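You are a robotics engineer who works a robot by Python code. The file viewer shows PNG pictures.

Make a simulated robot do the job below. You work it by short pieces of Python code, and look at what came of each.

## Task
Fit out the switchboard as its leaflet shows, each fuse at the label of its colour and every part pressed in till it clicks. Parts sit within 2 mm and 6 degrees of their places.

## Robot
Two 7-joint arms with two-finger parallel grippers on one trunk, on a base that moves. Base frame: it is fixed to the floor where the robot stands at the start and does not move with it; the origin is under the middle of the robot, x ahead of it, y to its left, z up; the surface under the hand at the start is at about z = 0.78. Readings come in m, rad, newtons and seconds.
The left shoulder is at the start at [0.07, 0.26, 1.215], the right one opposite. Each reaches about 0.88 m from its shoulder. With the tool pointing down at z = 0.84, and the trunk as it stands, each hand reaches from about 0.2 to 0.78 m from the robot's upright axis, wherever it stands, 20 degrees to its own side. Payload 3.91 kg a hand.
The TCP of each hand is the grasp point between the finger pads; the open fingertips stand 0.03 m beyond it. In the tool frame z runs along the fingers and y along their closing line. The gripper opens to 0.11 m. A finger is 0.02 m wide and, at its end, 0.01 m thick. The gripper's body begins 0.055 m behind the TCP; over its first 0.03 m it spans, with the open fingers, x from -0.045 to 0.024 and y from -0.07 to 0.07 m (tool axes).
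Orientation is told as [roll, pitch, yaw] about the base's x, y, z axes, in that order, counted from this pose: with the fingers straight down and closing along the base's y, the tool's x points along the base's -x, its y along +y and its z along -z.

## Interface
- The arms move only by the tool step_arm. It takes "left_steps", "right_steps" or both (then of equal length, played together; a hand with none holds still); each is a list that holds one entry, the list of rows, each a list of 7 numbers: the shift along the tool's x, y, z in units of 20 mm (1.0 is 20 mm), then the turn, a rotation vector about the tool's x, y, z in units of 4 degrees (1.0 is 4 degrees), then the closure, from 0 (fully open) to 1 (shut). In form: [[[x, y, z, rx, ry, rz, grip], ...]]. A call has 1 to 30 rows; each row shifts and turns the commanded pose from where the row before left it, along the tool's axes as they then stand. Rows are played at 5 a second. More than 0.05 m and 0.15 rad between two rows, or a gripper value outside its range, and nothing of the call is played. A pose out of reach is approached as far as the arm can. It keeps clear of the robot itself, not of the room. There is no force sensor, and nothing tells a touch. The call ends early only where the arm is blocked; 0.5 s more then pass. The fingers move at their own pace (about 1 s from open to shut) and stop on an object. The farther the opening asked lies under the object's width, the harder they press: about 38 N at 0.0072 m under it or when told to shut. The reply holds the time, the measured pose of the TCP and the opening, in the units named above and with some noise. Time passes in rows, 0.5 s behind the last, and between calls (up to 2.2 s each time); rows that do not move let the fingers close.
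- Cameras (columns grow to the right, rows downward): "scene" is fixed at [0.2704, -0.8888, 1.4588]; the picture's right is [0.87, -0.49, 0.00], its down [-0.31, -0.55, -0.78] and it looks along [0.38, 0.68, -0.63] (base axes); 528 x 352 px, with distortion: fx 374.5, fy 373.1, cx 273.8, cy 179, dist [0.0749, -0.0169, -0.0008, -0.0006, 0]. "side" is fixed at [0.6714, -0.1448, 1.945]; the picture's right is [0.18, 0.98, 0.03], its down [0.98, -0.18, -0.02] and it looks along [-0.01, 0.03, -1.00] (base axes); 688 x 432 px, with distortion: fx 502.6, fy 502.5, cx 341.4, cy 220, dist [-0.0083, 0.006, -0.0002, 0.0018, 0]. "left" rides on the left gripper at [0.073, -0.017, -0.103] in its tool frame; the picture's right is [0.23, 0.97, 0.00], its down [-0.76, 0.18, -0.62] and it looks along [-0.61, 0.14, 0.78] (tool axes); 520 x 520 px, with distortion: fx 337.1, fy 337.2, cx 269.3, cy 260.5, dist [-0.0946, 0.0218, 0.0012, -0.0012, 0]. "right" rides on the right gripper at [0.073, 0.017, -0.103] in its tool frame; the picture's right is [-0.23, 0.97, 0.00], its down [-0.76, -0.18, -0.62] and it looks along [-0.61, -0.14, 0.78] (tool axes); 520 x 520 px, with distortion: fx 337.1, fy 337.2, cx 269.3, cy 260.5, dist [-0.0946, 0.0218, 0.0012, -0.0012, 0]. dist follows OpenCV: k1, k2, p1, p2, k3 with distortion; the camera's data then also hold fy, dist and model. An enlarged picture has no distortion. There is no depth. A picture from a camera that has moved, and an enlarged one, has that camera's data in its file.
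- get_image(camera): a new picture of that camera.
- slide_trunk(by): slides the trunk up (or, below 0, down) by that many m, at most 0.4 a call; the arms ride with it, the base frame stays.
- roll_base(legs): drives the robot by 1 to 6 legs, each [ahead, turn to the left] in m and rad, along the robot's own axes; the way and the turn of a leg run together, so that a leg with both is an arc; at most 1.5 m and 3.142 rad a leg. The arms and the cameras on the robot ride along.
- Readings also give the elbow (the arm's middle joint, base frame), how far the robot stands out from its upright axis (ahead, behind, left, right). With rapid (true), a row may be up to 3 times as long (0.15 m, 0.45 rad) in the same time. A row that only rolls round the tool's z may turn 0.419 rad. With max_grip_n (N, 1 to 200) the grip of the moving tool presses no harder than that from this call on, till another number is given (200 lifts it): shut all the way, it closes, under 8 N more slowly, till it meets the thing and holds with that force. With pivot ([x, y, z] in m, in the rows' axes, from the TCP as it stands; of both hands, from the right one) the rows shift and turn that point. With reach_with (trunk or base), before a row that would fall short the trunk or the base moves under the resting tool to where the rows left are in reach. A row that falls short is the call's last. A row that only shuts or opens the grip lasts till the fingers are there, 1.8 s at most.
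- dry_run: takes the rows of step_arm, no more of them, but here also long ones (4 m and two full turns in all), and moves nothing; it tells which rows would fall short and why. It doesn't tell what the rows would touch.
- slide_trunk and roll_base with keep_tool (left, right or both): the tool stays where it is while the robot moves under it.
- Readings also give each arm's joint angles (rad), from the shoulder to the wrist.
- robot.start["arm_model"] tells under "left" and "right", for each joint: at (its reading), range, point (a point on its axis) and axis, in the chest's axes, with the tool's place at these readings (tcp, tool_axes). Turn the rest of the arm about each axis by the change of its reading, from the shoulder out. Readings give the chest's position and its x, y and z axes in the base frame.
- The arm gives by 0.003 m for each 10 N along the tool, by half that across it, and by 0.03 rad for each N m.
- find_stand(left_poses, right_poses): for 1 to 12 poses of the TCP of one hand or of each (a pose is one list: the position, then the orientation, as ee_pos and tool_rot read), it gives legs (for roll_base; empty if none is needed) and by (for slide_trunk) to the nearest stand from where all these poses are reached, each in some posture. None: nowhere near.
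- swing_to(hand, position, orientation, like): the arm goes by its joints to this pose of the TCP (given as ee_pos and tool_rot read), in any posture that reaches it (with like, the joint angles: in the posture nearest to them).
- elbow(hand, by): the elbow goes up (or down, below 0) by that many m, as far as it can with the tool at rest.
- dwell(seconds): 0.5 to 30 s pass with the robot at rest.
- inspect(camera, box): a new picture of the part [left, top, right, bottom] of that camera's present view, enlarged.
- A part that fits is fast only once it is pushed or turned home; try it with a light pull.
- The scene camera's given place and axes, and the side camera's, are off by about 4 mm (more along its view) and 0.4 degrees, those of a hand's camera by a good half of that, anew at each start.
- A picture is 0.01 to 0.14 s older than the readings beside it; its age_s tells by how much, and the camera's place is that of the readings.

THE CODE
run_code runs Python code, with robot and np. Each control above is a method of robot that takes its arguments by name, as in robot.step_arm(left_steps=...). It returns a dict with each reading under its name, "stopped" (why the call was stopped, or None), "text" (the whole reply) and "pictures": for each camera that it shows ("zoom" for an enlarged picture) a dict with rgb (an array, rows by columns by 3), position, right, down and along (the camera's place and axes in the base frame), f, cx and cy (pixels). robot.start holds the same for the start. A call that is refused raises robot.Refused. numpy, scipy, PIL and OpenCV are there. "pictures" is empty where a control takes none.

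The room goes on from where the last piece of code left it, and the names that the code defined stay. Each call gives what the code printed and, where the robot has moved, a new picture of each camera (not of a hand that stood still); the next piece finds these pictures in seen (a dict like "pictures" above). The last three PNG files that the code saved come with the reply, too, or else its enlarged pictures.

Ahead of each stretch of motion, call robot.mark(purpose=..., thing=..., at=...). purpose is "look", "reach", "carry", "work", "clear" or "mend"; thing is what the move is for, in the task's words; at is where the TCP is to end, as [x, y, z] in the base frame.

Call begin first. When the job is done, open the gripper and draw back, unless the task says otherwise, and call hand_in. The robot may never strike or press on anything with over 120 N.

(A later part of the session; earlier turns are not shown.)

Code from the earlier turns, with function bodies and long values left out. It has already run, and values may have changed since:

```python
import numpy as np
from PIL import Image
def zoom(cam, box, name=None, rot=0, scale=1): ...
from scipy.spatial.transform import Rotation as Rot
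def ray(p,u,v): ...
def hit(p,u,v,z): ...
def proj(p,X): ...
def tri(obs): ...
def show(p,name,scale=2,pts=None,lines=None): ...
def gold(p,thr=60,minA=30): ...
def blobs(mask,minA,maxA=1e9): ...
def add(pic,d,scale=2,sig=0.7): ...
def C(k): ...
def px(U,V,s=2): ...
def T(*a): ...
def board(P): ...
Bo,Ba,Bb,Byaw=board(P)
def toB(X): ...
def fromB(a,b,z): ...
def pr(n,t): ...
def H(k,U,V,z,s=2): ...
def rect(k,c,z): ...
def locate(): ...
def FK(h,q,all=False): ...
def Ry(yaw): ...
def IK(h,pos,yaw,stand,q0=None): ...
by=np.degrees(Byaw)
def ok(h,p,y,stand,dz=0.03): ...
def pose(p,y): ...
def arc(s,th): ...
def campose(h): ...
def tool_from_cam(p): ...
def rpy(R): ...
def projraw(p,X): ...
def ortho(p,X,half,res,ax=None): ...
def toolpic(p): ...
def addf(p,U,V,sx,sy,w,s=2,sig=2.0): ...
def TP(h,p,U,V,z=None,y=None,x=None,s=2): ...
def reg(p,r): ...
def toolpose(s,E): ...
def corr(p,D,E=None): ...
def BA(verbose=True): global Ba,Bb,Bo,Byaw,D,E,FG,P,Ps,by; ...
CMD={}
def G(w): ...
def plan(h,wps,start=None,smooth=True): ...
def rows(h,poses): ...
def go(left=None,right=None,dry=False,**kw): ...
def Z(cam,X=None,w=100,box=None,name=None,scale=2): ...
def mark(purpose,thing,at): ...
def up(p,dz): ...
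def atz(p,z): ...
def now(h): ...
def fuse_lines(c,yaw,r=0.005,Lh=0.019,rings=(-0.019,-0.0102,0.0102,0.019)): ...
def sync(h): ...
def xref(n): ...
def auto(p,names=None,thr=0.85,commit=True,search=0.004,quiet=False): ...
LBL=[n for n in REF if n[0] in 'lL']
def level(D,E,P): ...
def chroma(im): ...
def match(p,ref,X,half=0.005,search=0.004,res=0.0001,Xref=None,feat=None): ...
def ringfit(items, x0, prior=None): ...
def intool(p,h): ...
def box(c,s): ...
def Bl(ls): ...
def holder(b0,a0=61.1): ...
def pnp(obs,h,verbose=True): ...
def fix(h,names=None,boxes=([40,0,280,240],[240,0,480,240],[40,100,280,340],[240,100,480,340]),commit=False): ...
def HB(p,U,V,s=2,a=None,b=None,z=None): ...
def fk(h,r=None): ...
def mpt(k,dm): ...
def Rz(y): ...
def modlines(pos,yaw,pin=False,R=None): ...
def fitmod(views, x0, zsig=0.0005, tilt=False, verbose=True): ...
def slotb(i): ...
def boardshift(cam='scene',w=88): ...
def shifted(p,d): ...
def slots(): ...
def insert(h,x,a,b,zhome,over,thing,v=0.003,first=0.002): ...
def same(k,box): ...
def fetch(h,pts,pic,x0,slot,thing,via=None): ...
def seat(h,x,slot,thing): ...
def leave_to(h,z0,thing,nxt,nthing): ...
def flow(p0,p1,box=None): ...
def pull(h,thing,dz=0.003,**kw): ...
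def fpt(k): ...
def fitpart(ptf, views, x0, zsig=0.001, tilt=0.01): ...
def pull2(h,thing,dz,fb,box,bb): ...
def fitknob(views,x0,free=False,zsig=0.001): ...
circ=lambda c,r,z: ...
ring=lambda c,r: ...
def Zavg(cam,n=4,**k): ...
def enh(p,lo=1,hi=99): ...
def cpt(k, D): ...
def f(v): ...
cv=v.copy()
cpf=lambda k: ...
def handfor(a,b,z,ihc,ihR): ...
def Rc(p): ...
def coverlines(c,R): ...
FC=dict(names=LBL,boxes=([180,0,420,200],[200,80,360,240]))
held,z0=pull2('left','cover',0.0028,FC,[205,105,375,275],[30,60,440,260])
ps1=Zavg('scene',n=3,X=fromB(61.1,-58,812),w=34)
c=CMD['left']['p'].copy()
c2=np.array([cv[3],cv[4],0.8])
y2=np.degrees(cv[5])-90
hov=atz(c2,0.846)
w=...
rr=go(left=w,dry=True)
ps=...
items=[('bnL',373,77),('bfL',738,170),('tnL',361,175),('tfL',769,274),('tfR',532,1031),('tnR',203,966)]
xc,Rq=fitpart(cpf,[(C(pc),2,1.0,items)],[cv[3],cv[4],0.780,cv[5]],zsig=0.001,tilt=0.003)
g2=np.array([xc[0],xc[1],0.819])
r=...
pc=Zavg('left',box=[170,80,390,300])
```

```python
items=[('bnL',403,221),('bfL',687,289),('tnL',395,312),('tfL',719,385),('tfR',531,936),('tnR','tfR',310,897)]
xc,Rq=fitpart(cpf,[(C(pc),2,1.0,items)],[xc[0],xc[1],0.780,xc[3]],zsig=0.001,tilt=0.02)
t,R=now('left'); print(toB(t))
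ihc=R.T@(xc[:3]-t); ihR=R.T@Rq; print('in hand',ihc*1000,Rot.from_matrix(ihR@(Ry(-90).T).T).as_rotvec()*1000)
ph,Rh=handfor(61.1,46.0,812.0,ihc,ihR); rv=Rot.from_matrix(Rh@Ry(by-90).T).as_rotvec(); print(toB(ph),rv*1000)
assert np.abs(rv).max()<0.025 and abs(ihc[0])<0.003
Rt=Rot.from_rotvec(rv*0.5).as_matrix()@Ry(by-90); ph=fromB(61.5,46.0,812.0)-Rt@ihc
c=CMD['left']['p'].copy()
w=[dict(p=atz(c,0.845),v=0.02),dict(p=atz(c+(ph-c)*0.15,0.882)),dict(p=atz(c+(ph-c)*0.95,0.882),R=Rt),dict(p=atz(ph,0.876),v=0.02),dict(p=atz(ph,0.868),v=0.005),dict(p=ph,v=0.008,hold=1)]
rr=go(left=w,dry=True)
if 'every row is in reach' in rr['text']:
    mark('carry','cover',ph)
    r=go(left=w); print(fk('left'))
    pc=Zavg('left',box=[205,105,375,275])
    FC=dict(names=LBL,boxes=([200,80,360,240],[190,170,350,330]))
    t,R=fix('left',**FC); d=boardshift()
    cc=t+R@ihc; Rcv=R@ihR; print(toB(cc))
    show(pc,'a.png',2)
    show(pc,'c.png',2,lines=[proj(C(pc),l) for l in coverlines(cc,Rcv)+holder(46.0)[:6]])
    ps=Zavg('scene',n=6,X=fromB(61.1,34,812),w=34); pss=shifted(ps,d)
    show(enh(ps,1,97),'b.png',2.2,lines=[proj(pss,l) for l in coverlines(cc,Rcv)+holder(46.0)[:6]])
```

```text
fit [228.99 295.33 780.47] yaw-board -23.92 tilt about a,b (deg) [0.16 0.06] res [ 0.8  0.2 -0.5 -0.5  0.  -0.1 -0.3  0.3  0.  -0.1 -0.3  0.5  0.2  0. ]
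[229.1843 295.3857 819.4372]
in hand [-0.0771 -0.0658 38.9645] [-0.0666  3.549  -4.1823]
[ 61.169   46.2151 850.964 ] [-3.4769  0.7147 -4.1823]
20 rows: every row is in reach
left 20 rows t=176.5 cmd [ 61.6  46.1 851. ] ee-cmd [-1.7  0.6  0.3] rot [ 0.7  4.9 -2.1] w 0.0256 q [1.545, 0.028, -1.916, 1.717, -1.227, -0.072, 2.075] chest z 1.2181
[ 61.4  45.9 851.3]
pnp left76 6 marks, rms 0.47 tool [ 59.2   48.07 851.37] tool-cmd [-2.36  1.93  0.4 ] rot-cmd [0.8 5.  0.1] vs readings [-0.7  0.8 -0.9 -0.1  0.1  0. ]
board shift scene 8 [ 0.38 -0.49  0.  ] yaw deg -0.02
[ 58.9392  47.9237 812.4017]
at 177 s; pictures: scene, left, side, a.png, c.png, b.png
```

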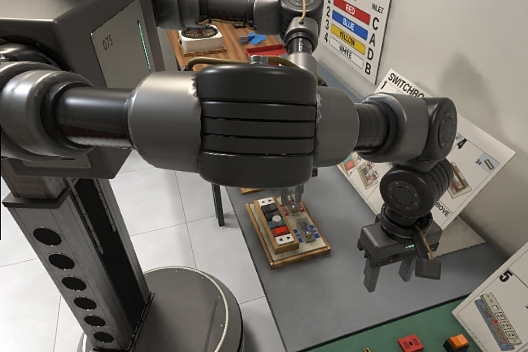

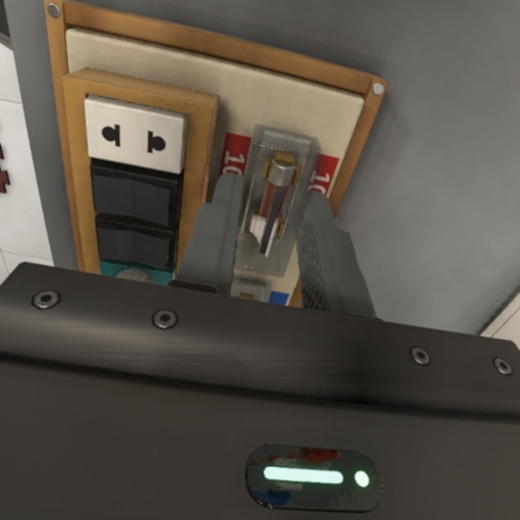

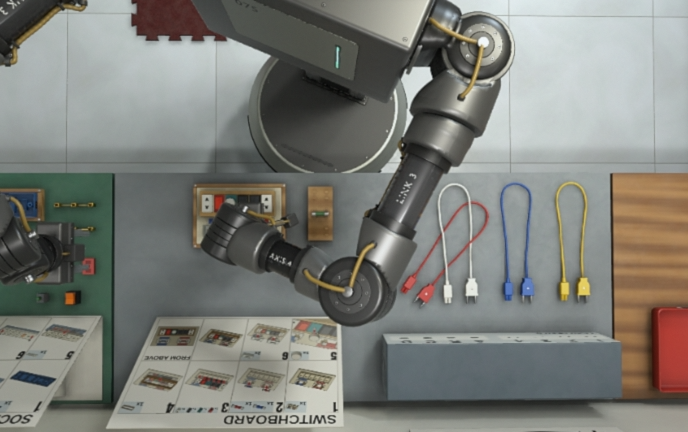

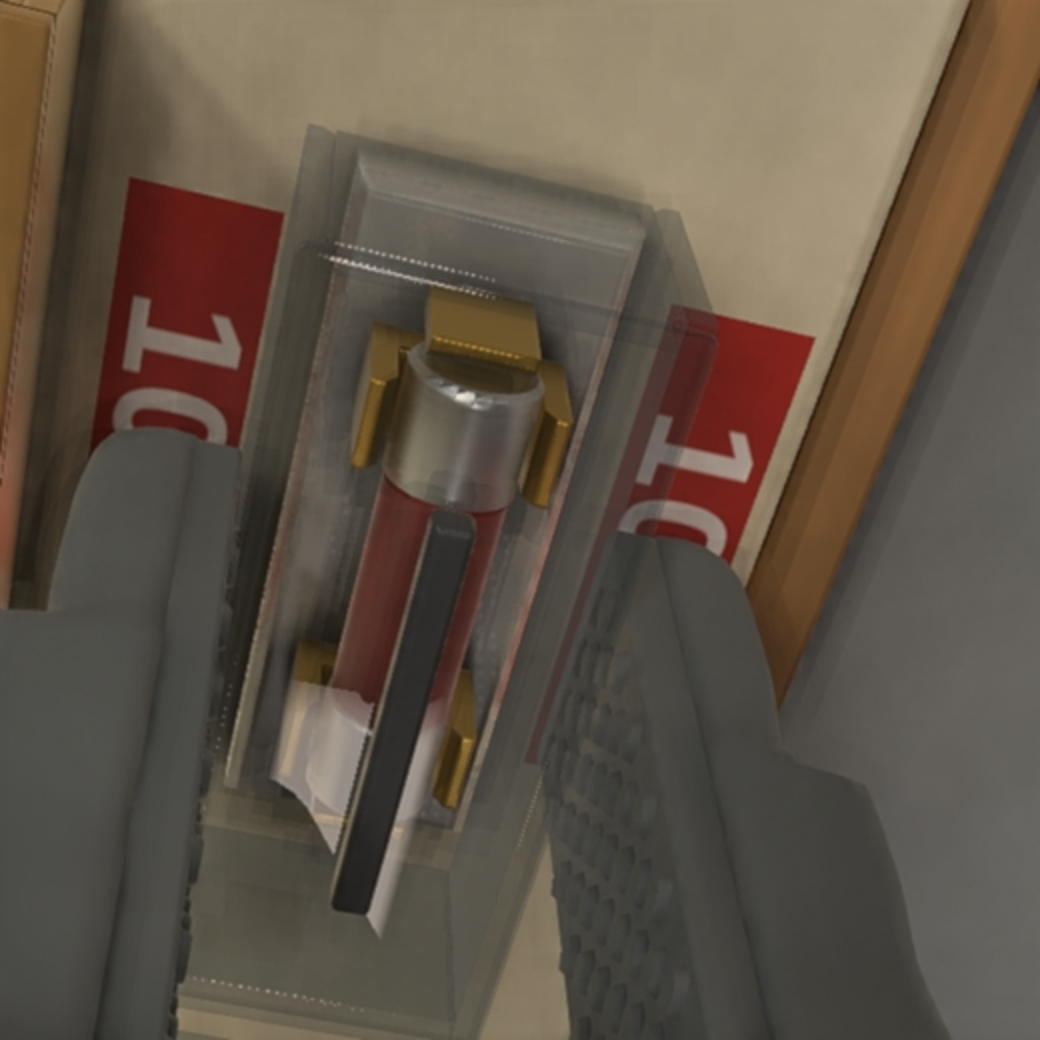

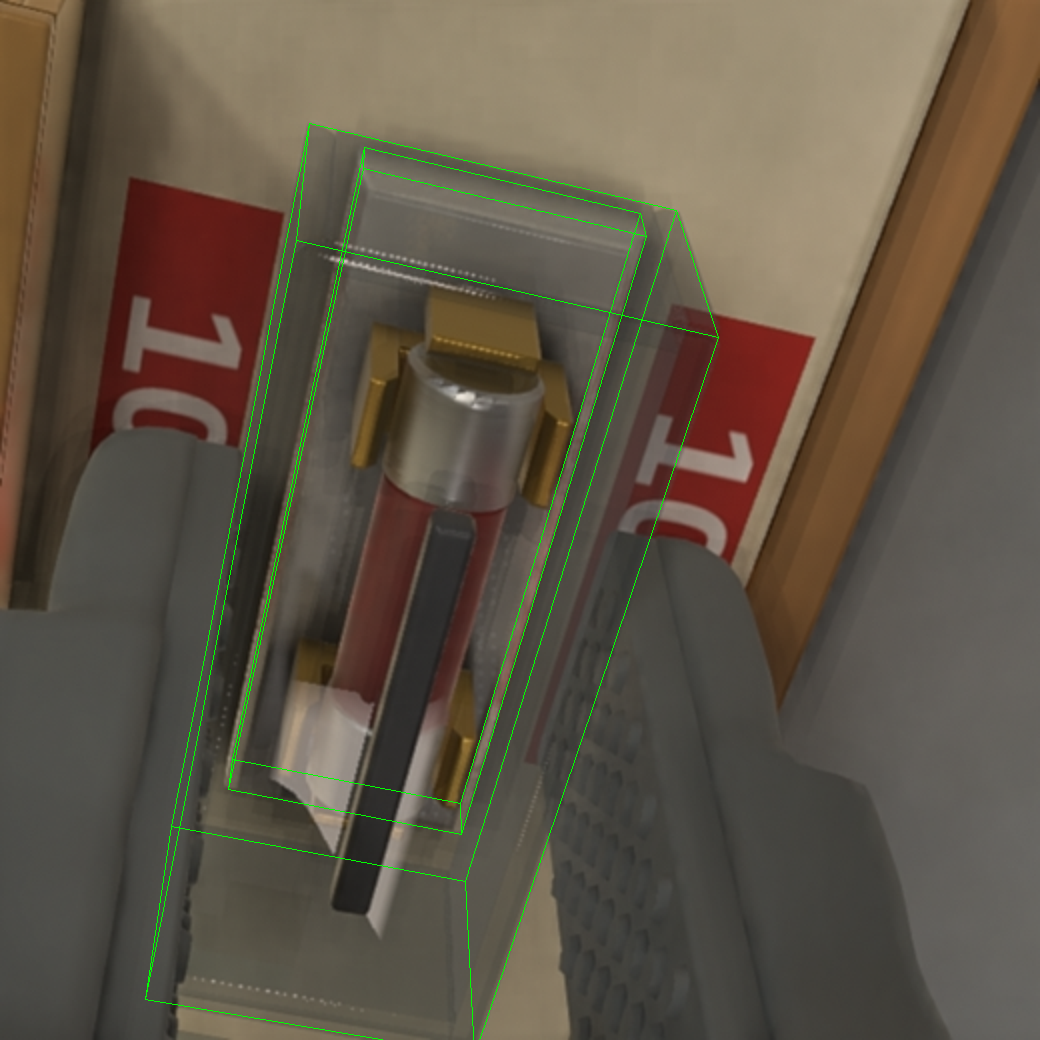

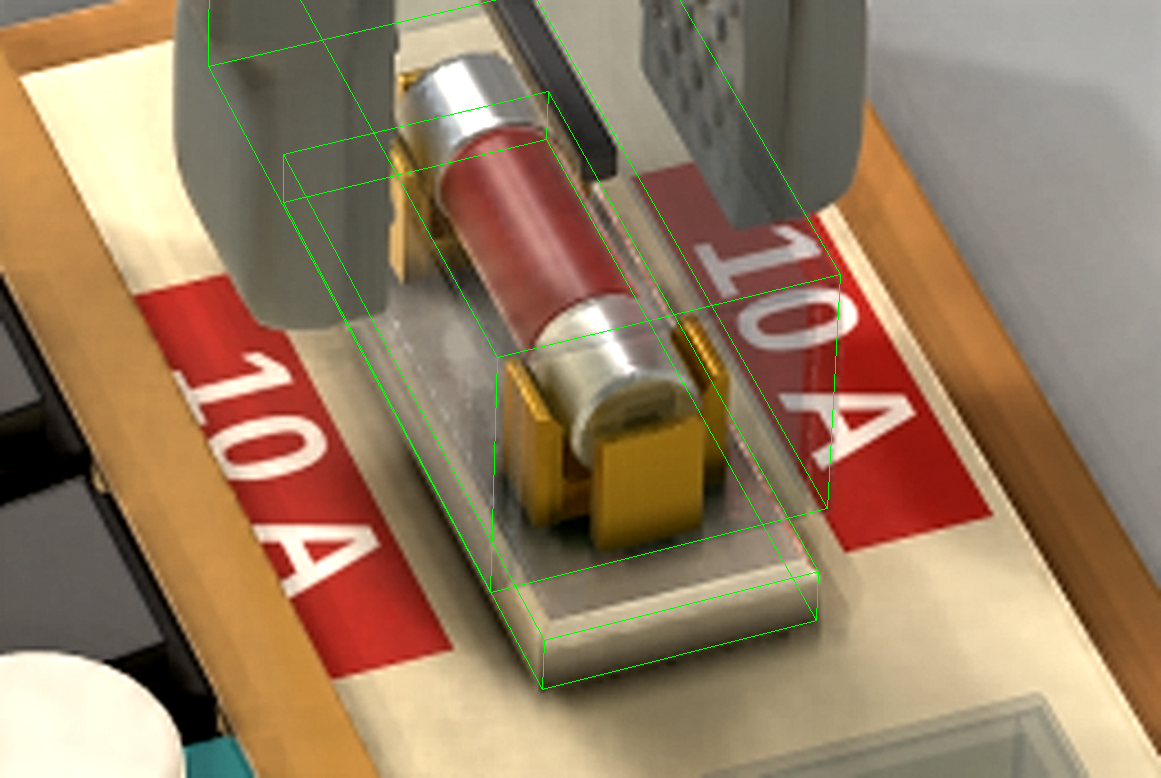

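```python
yawc=np.arctan2(Rcv[1,0],Rcv[0,0]); print(np.degrees(yawc)-by)
xx=np.array([*cc,yawc])
r,home=insert('left',xx,61.05,45.95,800.6,0.0075,'cover',first=0.0015)
pc=Zavg('left',box=[205,105,375,275])
t,R=fix('left',**FC); d=boardshift()
cc=t+R@ihc; Rcv=R@ihR; print(toB(cc))
show(pc,'a.png',2,lines=[proj(C(pc),l) for l in coverlines(cc,Rcv)])
ps=Zavg('scene',n=6,X=fromB(61.1,34,812),w=34); pss=shifted(ps,d); show(enh(ps,1,97),'b.png',2.2)
show(enh(ps,1,97),'c.png',2.2,lines=[proj(pss,l) for l in coverlines(fromB(61.0,46,800.6),Rz(Byaw))])
```

```text
0.12716659287054455
sync left [-2.36  1.93  0.4 ] rot err [0.8 5.  0.1]
left 11 rows t=178.8 cmd [ 61.3  46.1 832.1] ee-cmd [ 0.4 -0.2  6.6] rot [-0.4 -1.   3.1] w 0.0256 q [1.52, 0.019, -1.93, 1.679, -1.216, -0.087, 2.047] chest z 1.2171
[ 61.7  45.  838. ]
pnp left77 4 marks, rms 0.8 tool [ 60.99  46.13 839.41] tool-cmd [-0.32  0.03  7.35] rot-cmd [-1.   0.1  2.7] vs readings [-0.4  0.3  0.1 -0.  -0.1 -0.3]
board shift scene 7 [ 0.37 -0.57  0.  ] yaw deg 0.1
[ 60.9288  45.9472 800.4469]
at 179 s; pictures: scene, left, side, a.png, b.png, c.png
```

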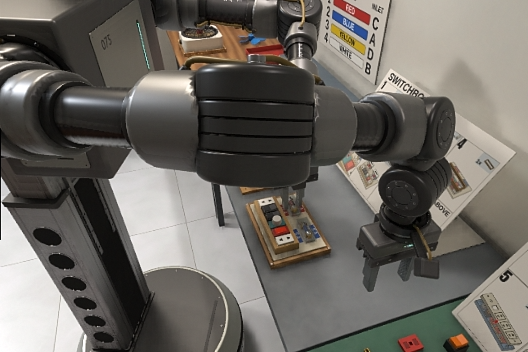

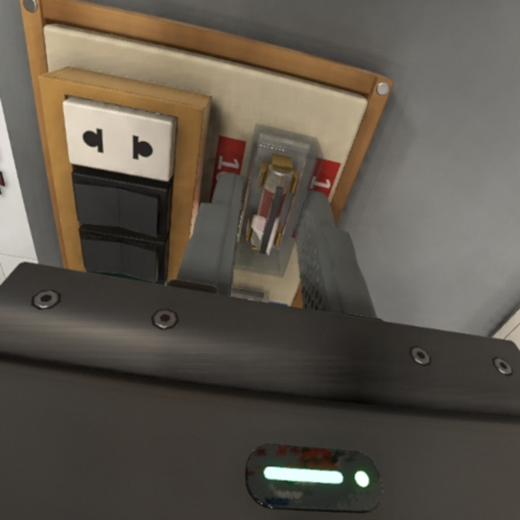

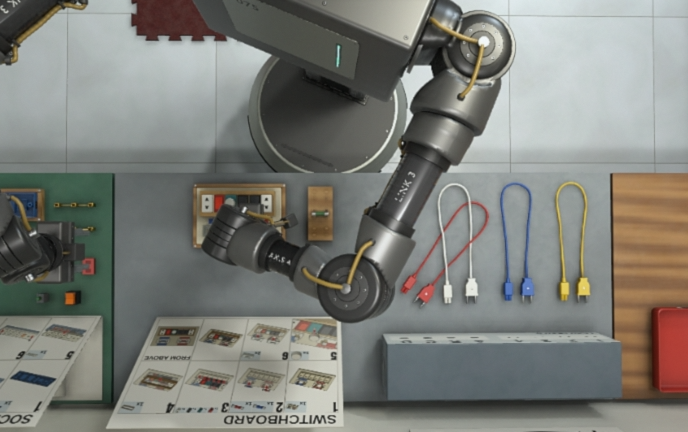

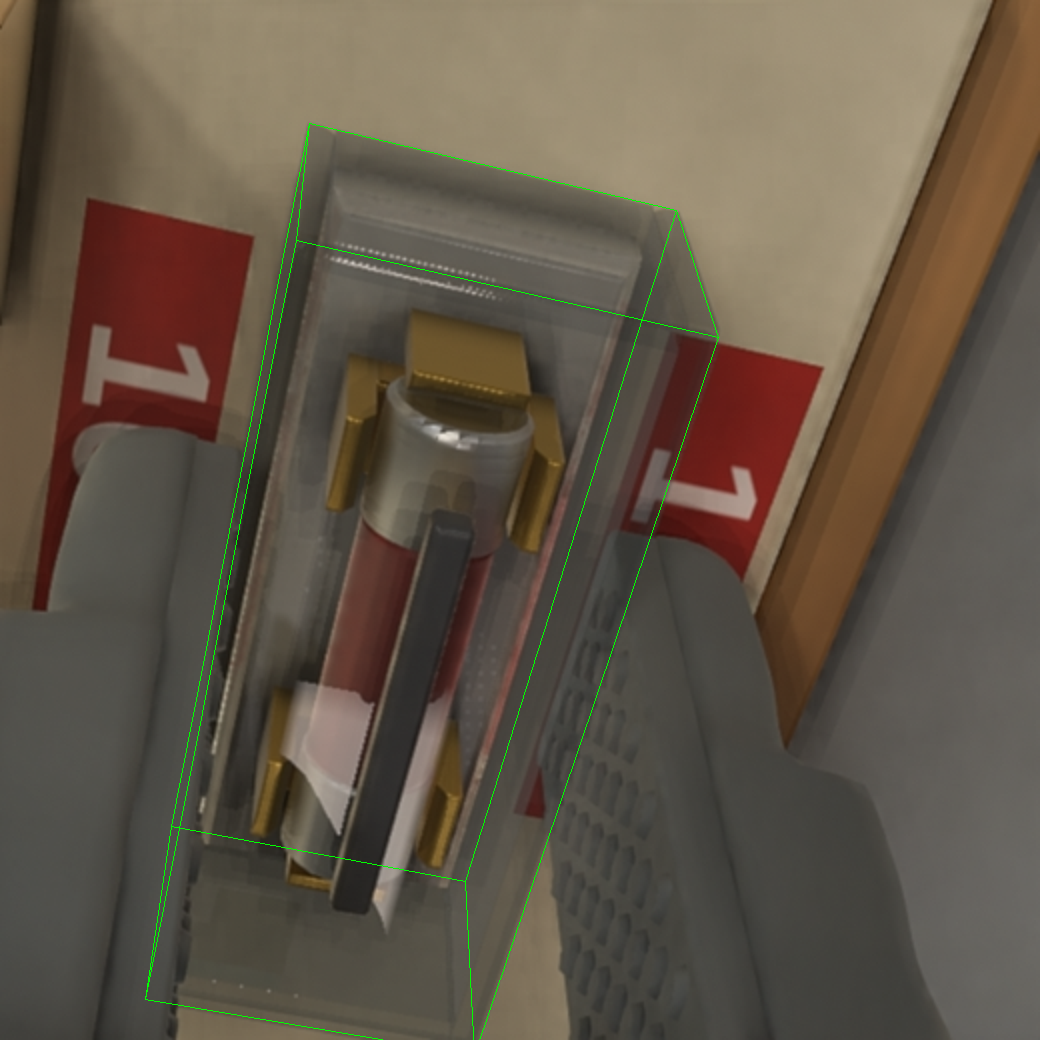

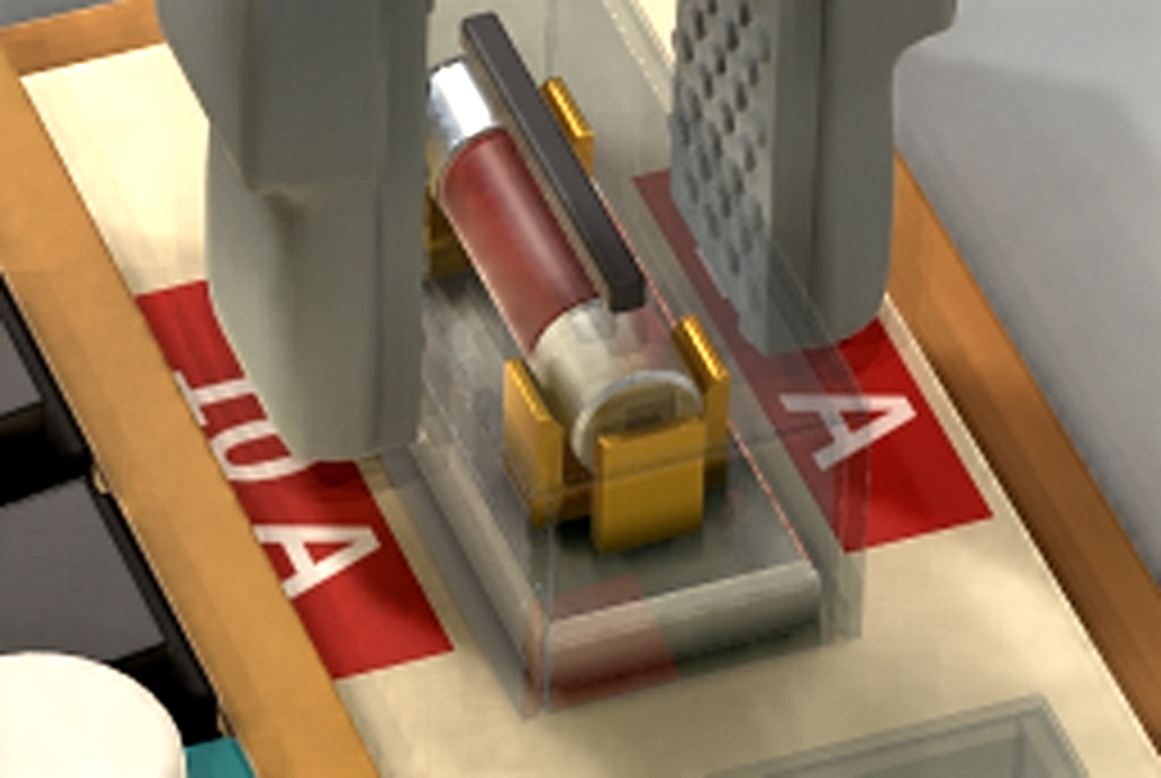

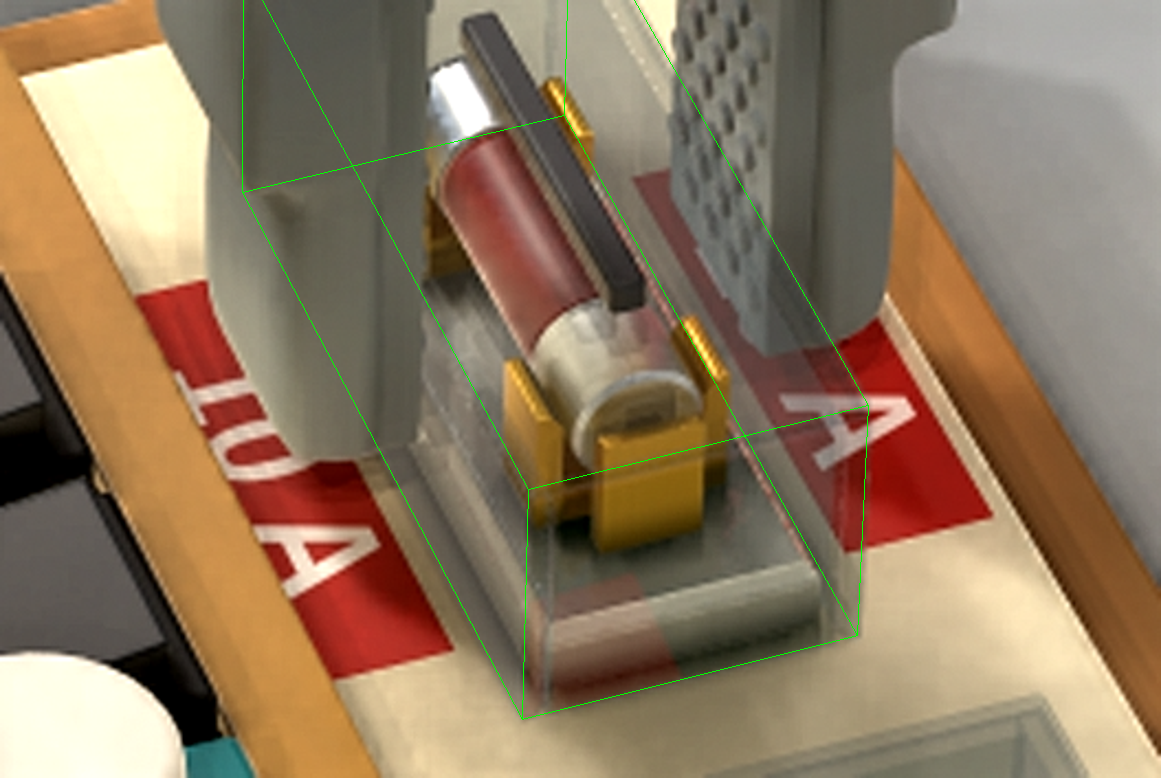

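```python
held,z0=pull2('left','cover',0.0028,FC,[205,105,375,275],[30,60,440,260])
ps1=Zavg('scene',n=3,X=fromB(61.1,34,812),w=34); show(enh(ps1,1,97),'a.png',2.2)
print('rib',flow(ps,ps1,[230,40,310,150]),'clip',flow(ps,ps1,[260,190,345,275]),'label',flow(ps,ps1,[395,170,470,260]))
```

```text
board shift scene 7 [ 0.37 -0.57  0.  ] yaw deg 0.1
left 6 rows t=180.1 cmd [ 61.3  46.1 842.2] ee-cmd [-0.3 -0.4 -1.6] rot [ 3.3 -2.7  3.1] w 0.0256 q [1.548, 0.014, -1.944, 1.7, -1.208, -0.072, 2.073] chest z 1.2146
[ 63.6  45.4 842. ]
pnp left78 4 marks, rms 0.74 tool [ 60.89  45.98 839.33] tool-cmd [-0.43 -0.12 -2.88] rot-cmd [ 3.2 -2.6  2.9] vs readings [-0.4  0.4 -2.3 -0.  -0.  -0.1]
board shift scene 7 [0.88 0.67 0.  ] yaw deg -0.07
rise against the board -0.08 board flow px [-0.02  0.2 ] held True
rib [ 0.08 -7.02] clip [-0.01 -6.44] label [ 0.49 -7.55]
at 180 s; pictures: scene, side, b.png, c.png, a.png
```

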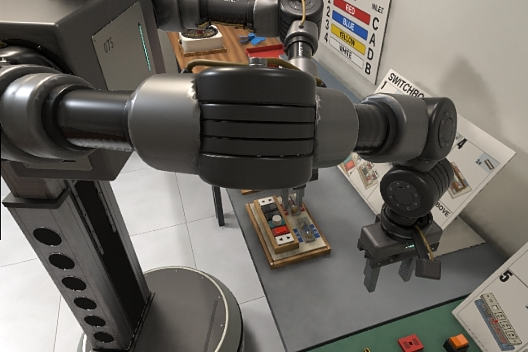

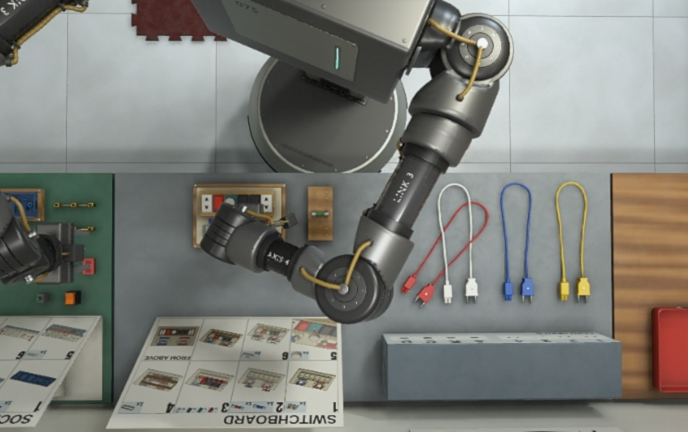

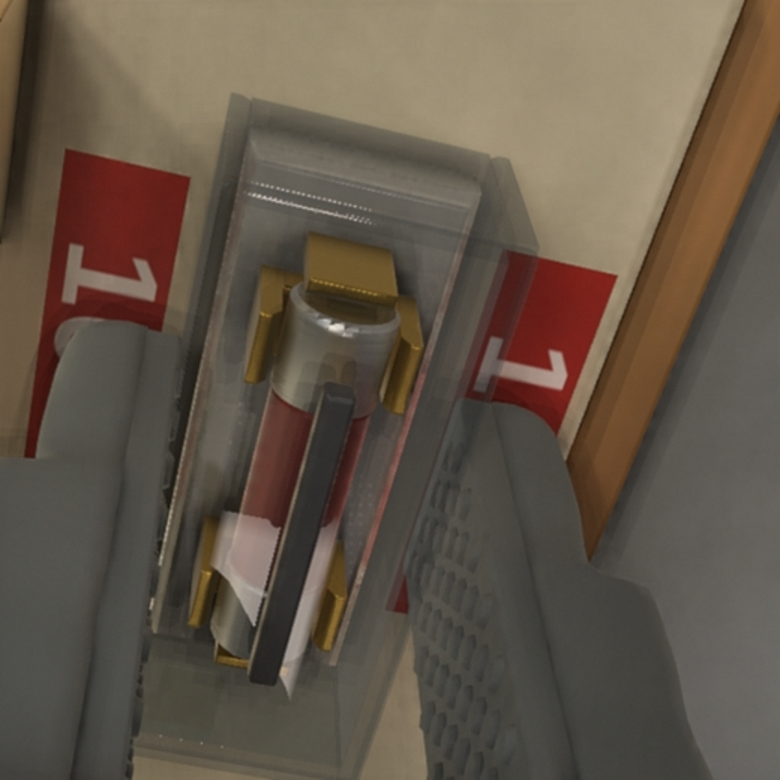

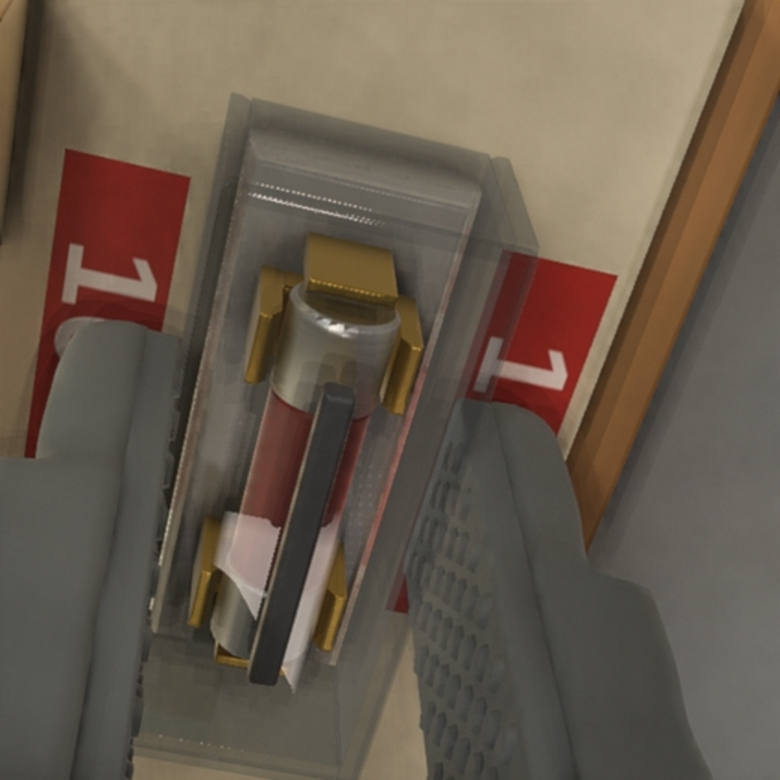

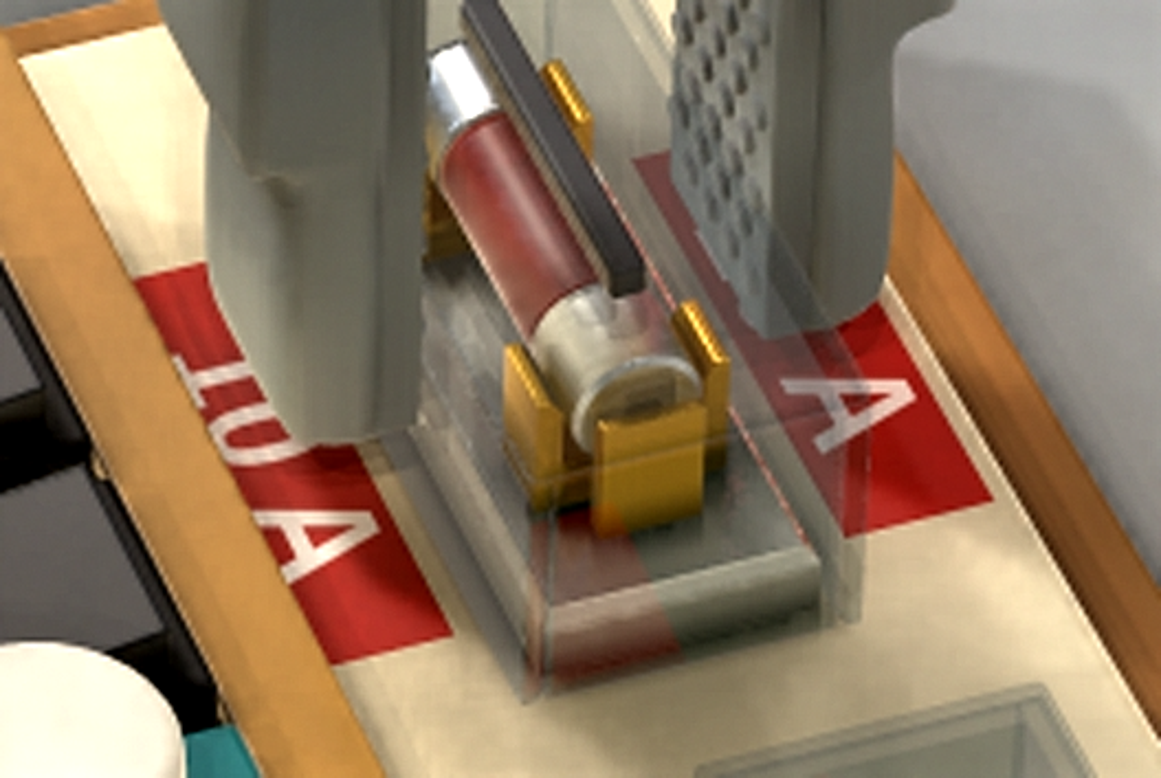

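```python
c=CMD['left']['p'].copy(); park=fromB(100,270,950)
mark('clear','cover',park)
r=go(left=[dict(p=atz(c,z0),n=1,stop=True),dict(g=G(0.035),hold=1)])
w=[dict(p=atz(c,0.868),v=0.015),dict(p=atz(c+(park-c)*0.1,0.900),g=G(0.056)),dict(p=park,g=0.0)]
rr=go(left=w,dry=True)
if r['left_grip_width']>0.031 and 'every row is in reach' in rr['text']:
    r=go(left=w); print(r['text'])
    d=boardshift()
    ps=Zavg('scene',X=fromB(30,0,808),w=124); show(ps,'b.png',2.4)
    pt=Zavg('side',box=[183,178,298,250]); show(pt,'a.png',2)
```

```text
left 2 rows t=181.0 cmd [ 61.3  46.1 839.4] ee-cmd [ 0.8 -1.6  0.7] rot [-1.8  2.3  3.1] w 0.0352 q [1.541, 0.021, -1.944, 1.7, -1.199, -0.079, 2.066] chest z 1.2147
11 rows: every row is in reach
left 11 rows t=183.7 cmd [100. 270. 950.] ee-cmd [ 3.3 -0.9  2.4] rot [4.8 5.2 3.1] w 0.1098 q [1.847, 0.648, -1.969, 2.328, -1.253, 0.01, 2.033] chest z 1.2164
clock: 183.7
left_ee_pos: [0.722, -0.0918, 0.9524]
left_tool_rot: [-0.006, 0.002, -1.756]
left_grip_width: 0.1098
left_joint angles: [1.847, 0.648, -1.969, 2.328, -1.253, 0.01, 2.033]
left_elbow: [0.8325, 0.1055, 1.2896]
right_ee_pos: [0.6168, -0.6437, 0.9478]
right_tool_rot: [0.002, -0.002, 1.381]
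right_grip_width: 0.0558
right_joint angles: [1.826, 0.435, -2.142, 1.358, -1.164, 0.321, 0.531]
right_elbow: [0.3873, -0.6375, 1.2892]
left joints allow a turn about the tool's z of: [4.887, -0.873]
trunk travel left (down, up): [-0.725, 0.215]
robot x, y, heading: [0.2598, -0.0738, -0.581]
stands out: [0.673, 0.284, 0.541, 0.48]
chest position: [0.2577, -0.0764, 1.2164]
chest axes: [[0.8359, -0.549, -0.0003], [0.549, 0.8359, 0.0003], [0.0001, -0.0004, 1.0]]
board shift scene 10 [ 0.37 -0.51  0.  ] yaw deg 0.04
at 184 s; pictures: scene, left, side, b.png, a.png
```

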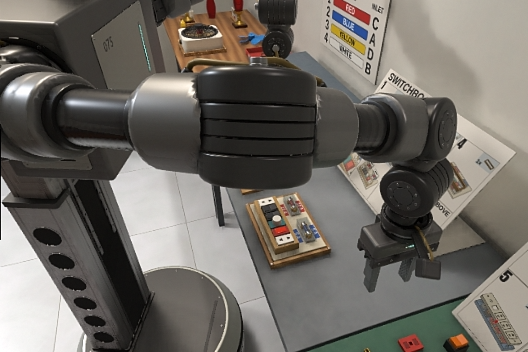

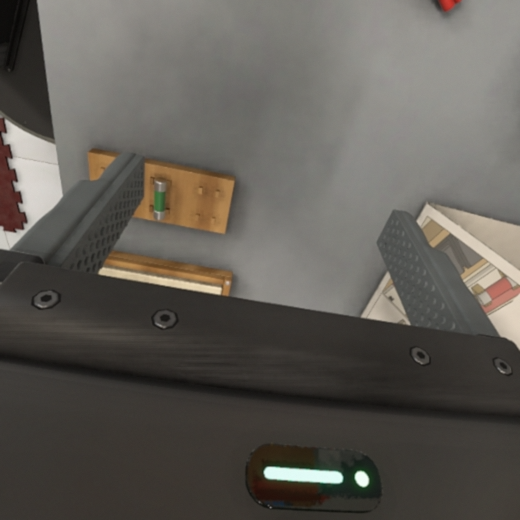

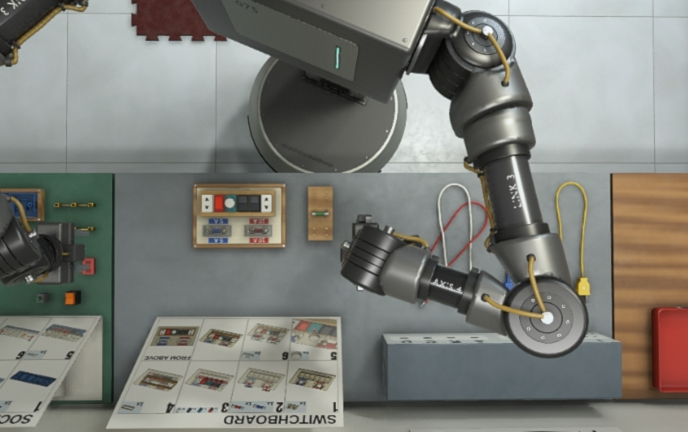

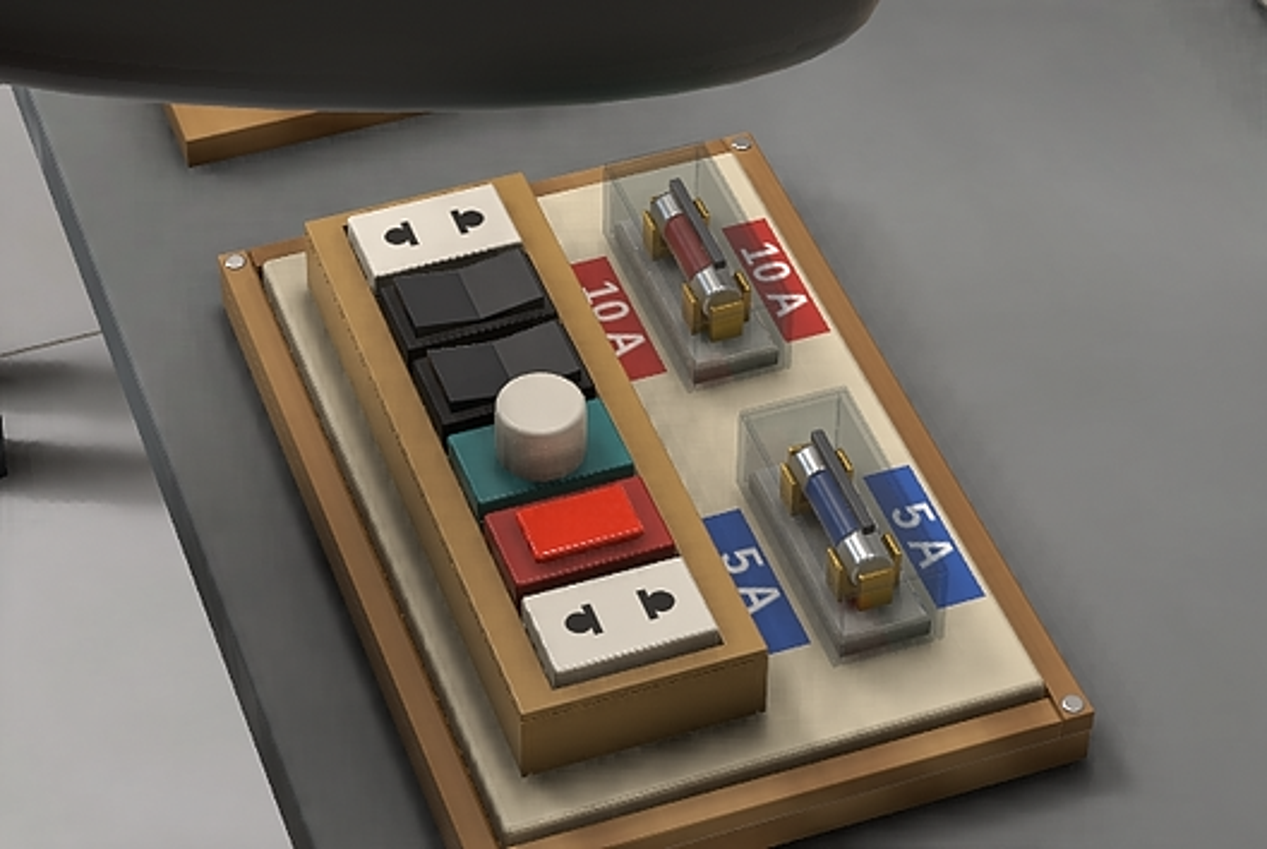

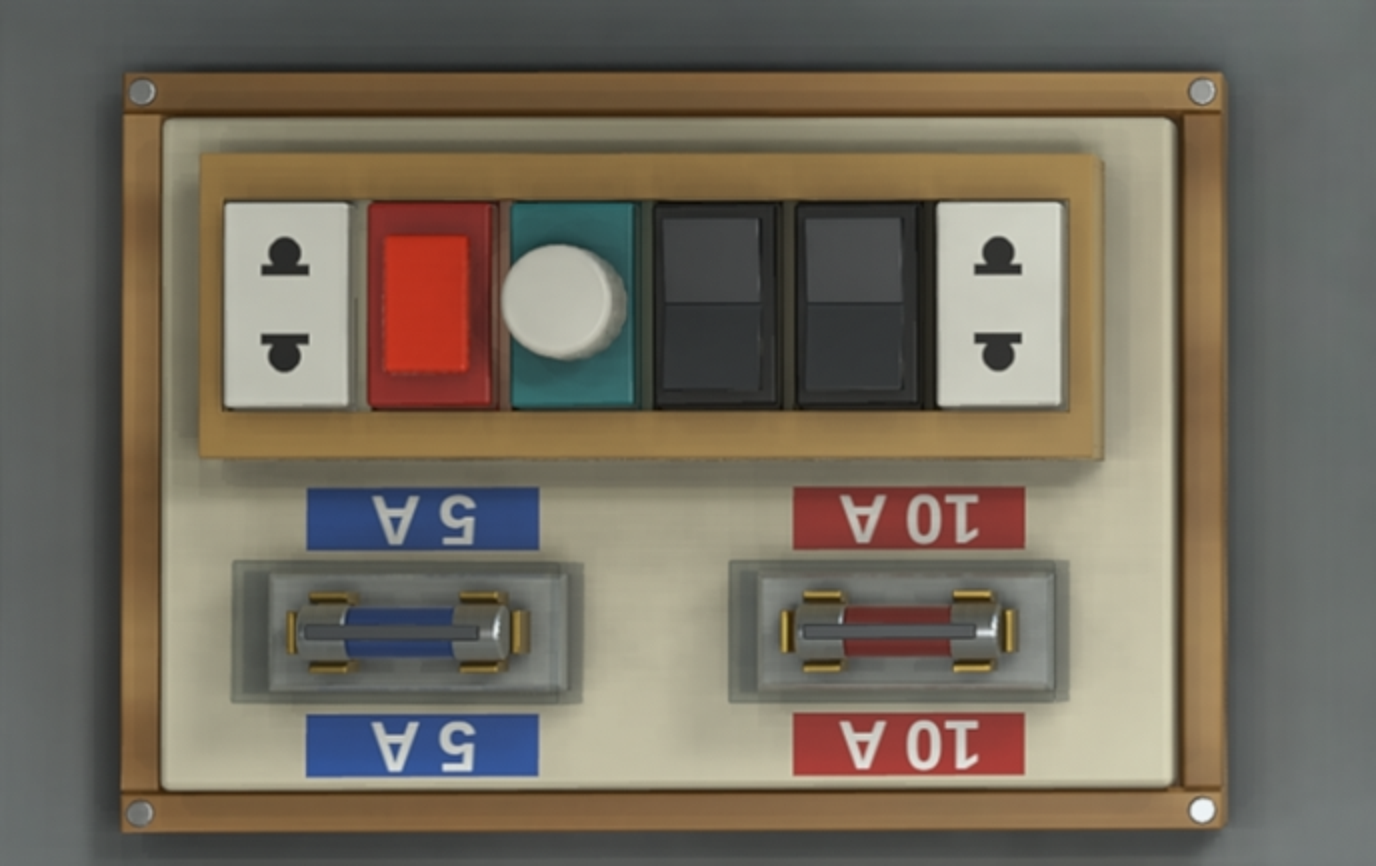

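```python
ds=boardshift('side',w=110)
ptt=shifted(pt,ds)
th=np.linspace(0,2*np.pi,48)
ls=coverlines(fromB(61.1,46,800.5),Rz(Byaw))+coverlines(fromB(61.1,-46,800.5),Rz(Byaw))+[np.array(ring(fromB(0,slotb(3),z),0.0104)) for z in (825.4,839.4)]
show(pt,'a.png',2,lines=[proj(ptt,l) for l in ls])
pl_=Zavg('side',box=[146,318,210,354]); A=Image.fromarray(pl_['rgb']).rotate(180); B=Image.fromarray(pt['rgb']).rotate(180)
im=Image.new('RGB',(A.width+B.width,max(A.height,B.height))); im.paste(A,(0,0)); im.paste(B,(A.width,0)); im.save('b.png')
s0=robot.start['pictures']['side']['rgb']; s1=robot.get_image(camera='side')['pictures']['side']['rgb']
Image.fromarray(np.vstack([s0[160:],s1[160:]])).resize((1376,1088),Image.BICUBIC).save('c.png')
```

```text
board shift side 28 [ 0.41 -0.29 -0.  ] yaw deg -0.01
at 184 s; pictures: a.png, b.png, c.png
```

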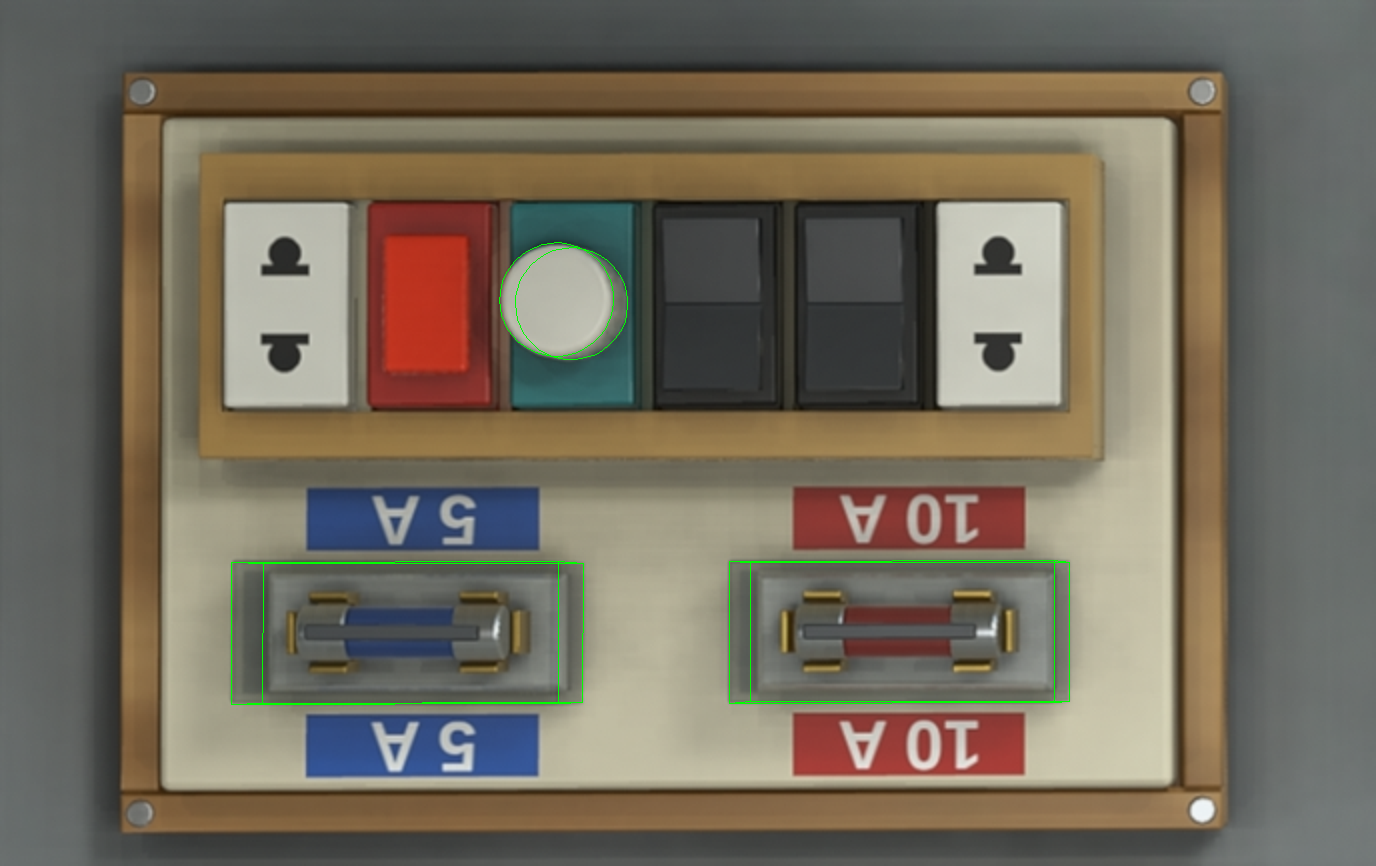

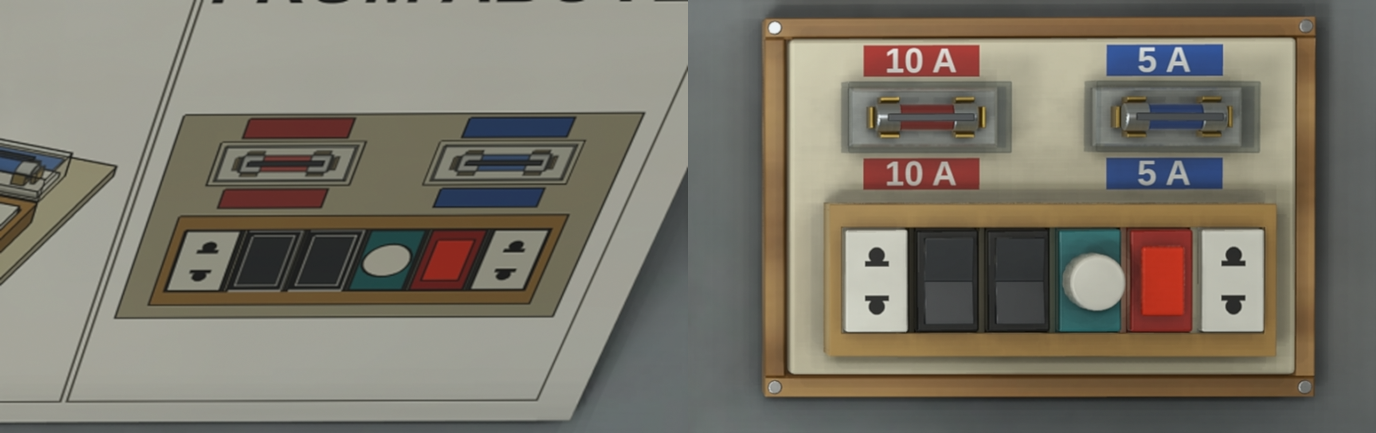

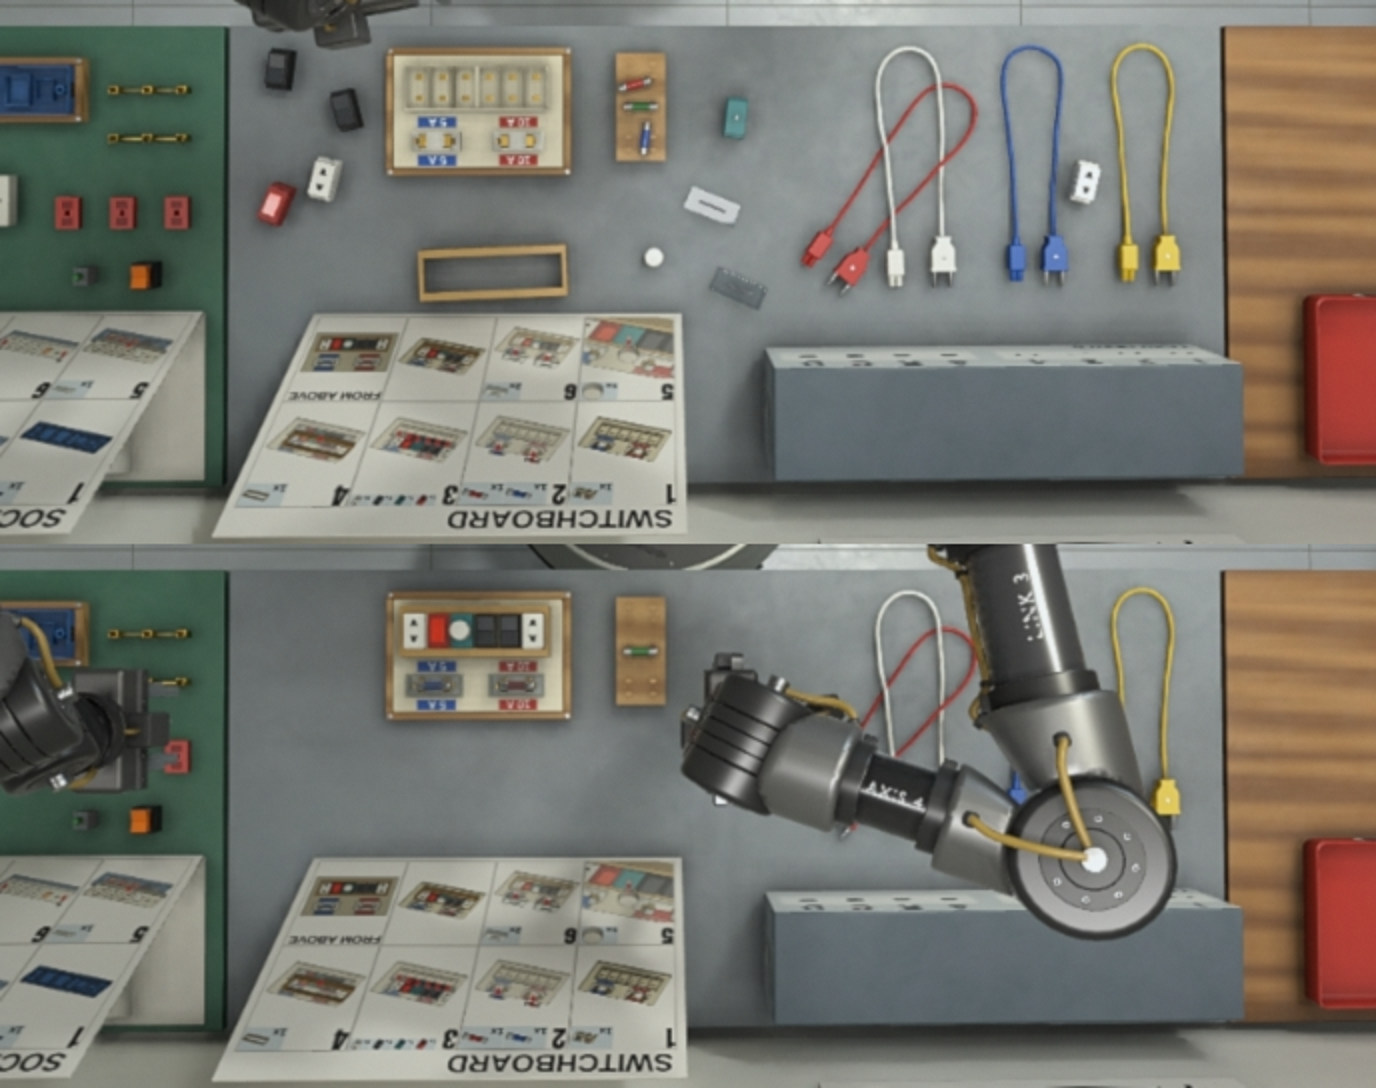

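Request:
hand_in()

```text
Handed in.
```

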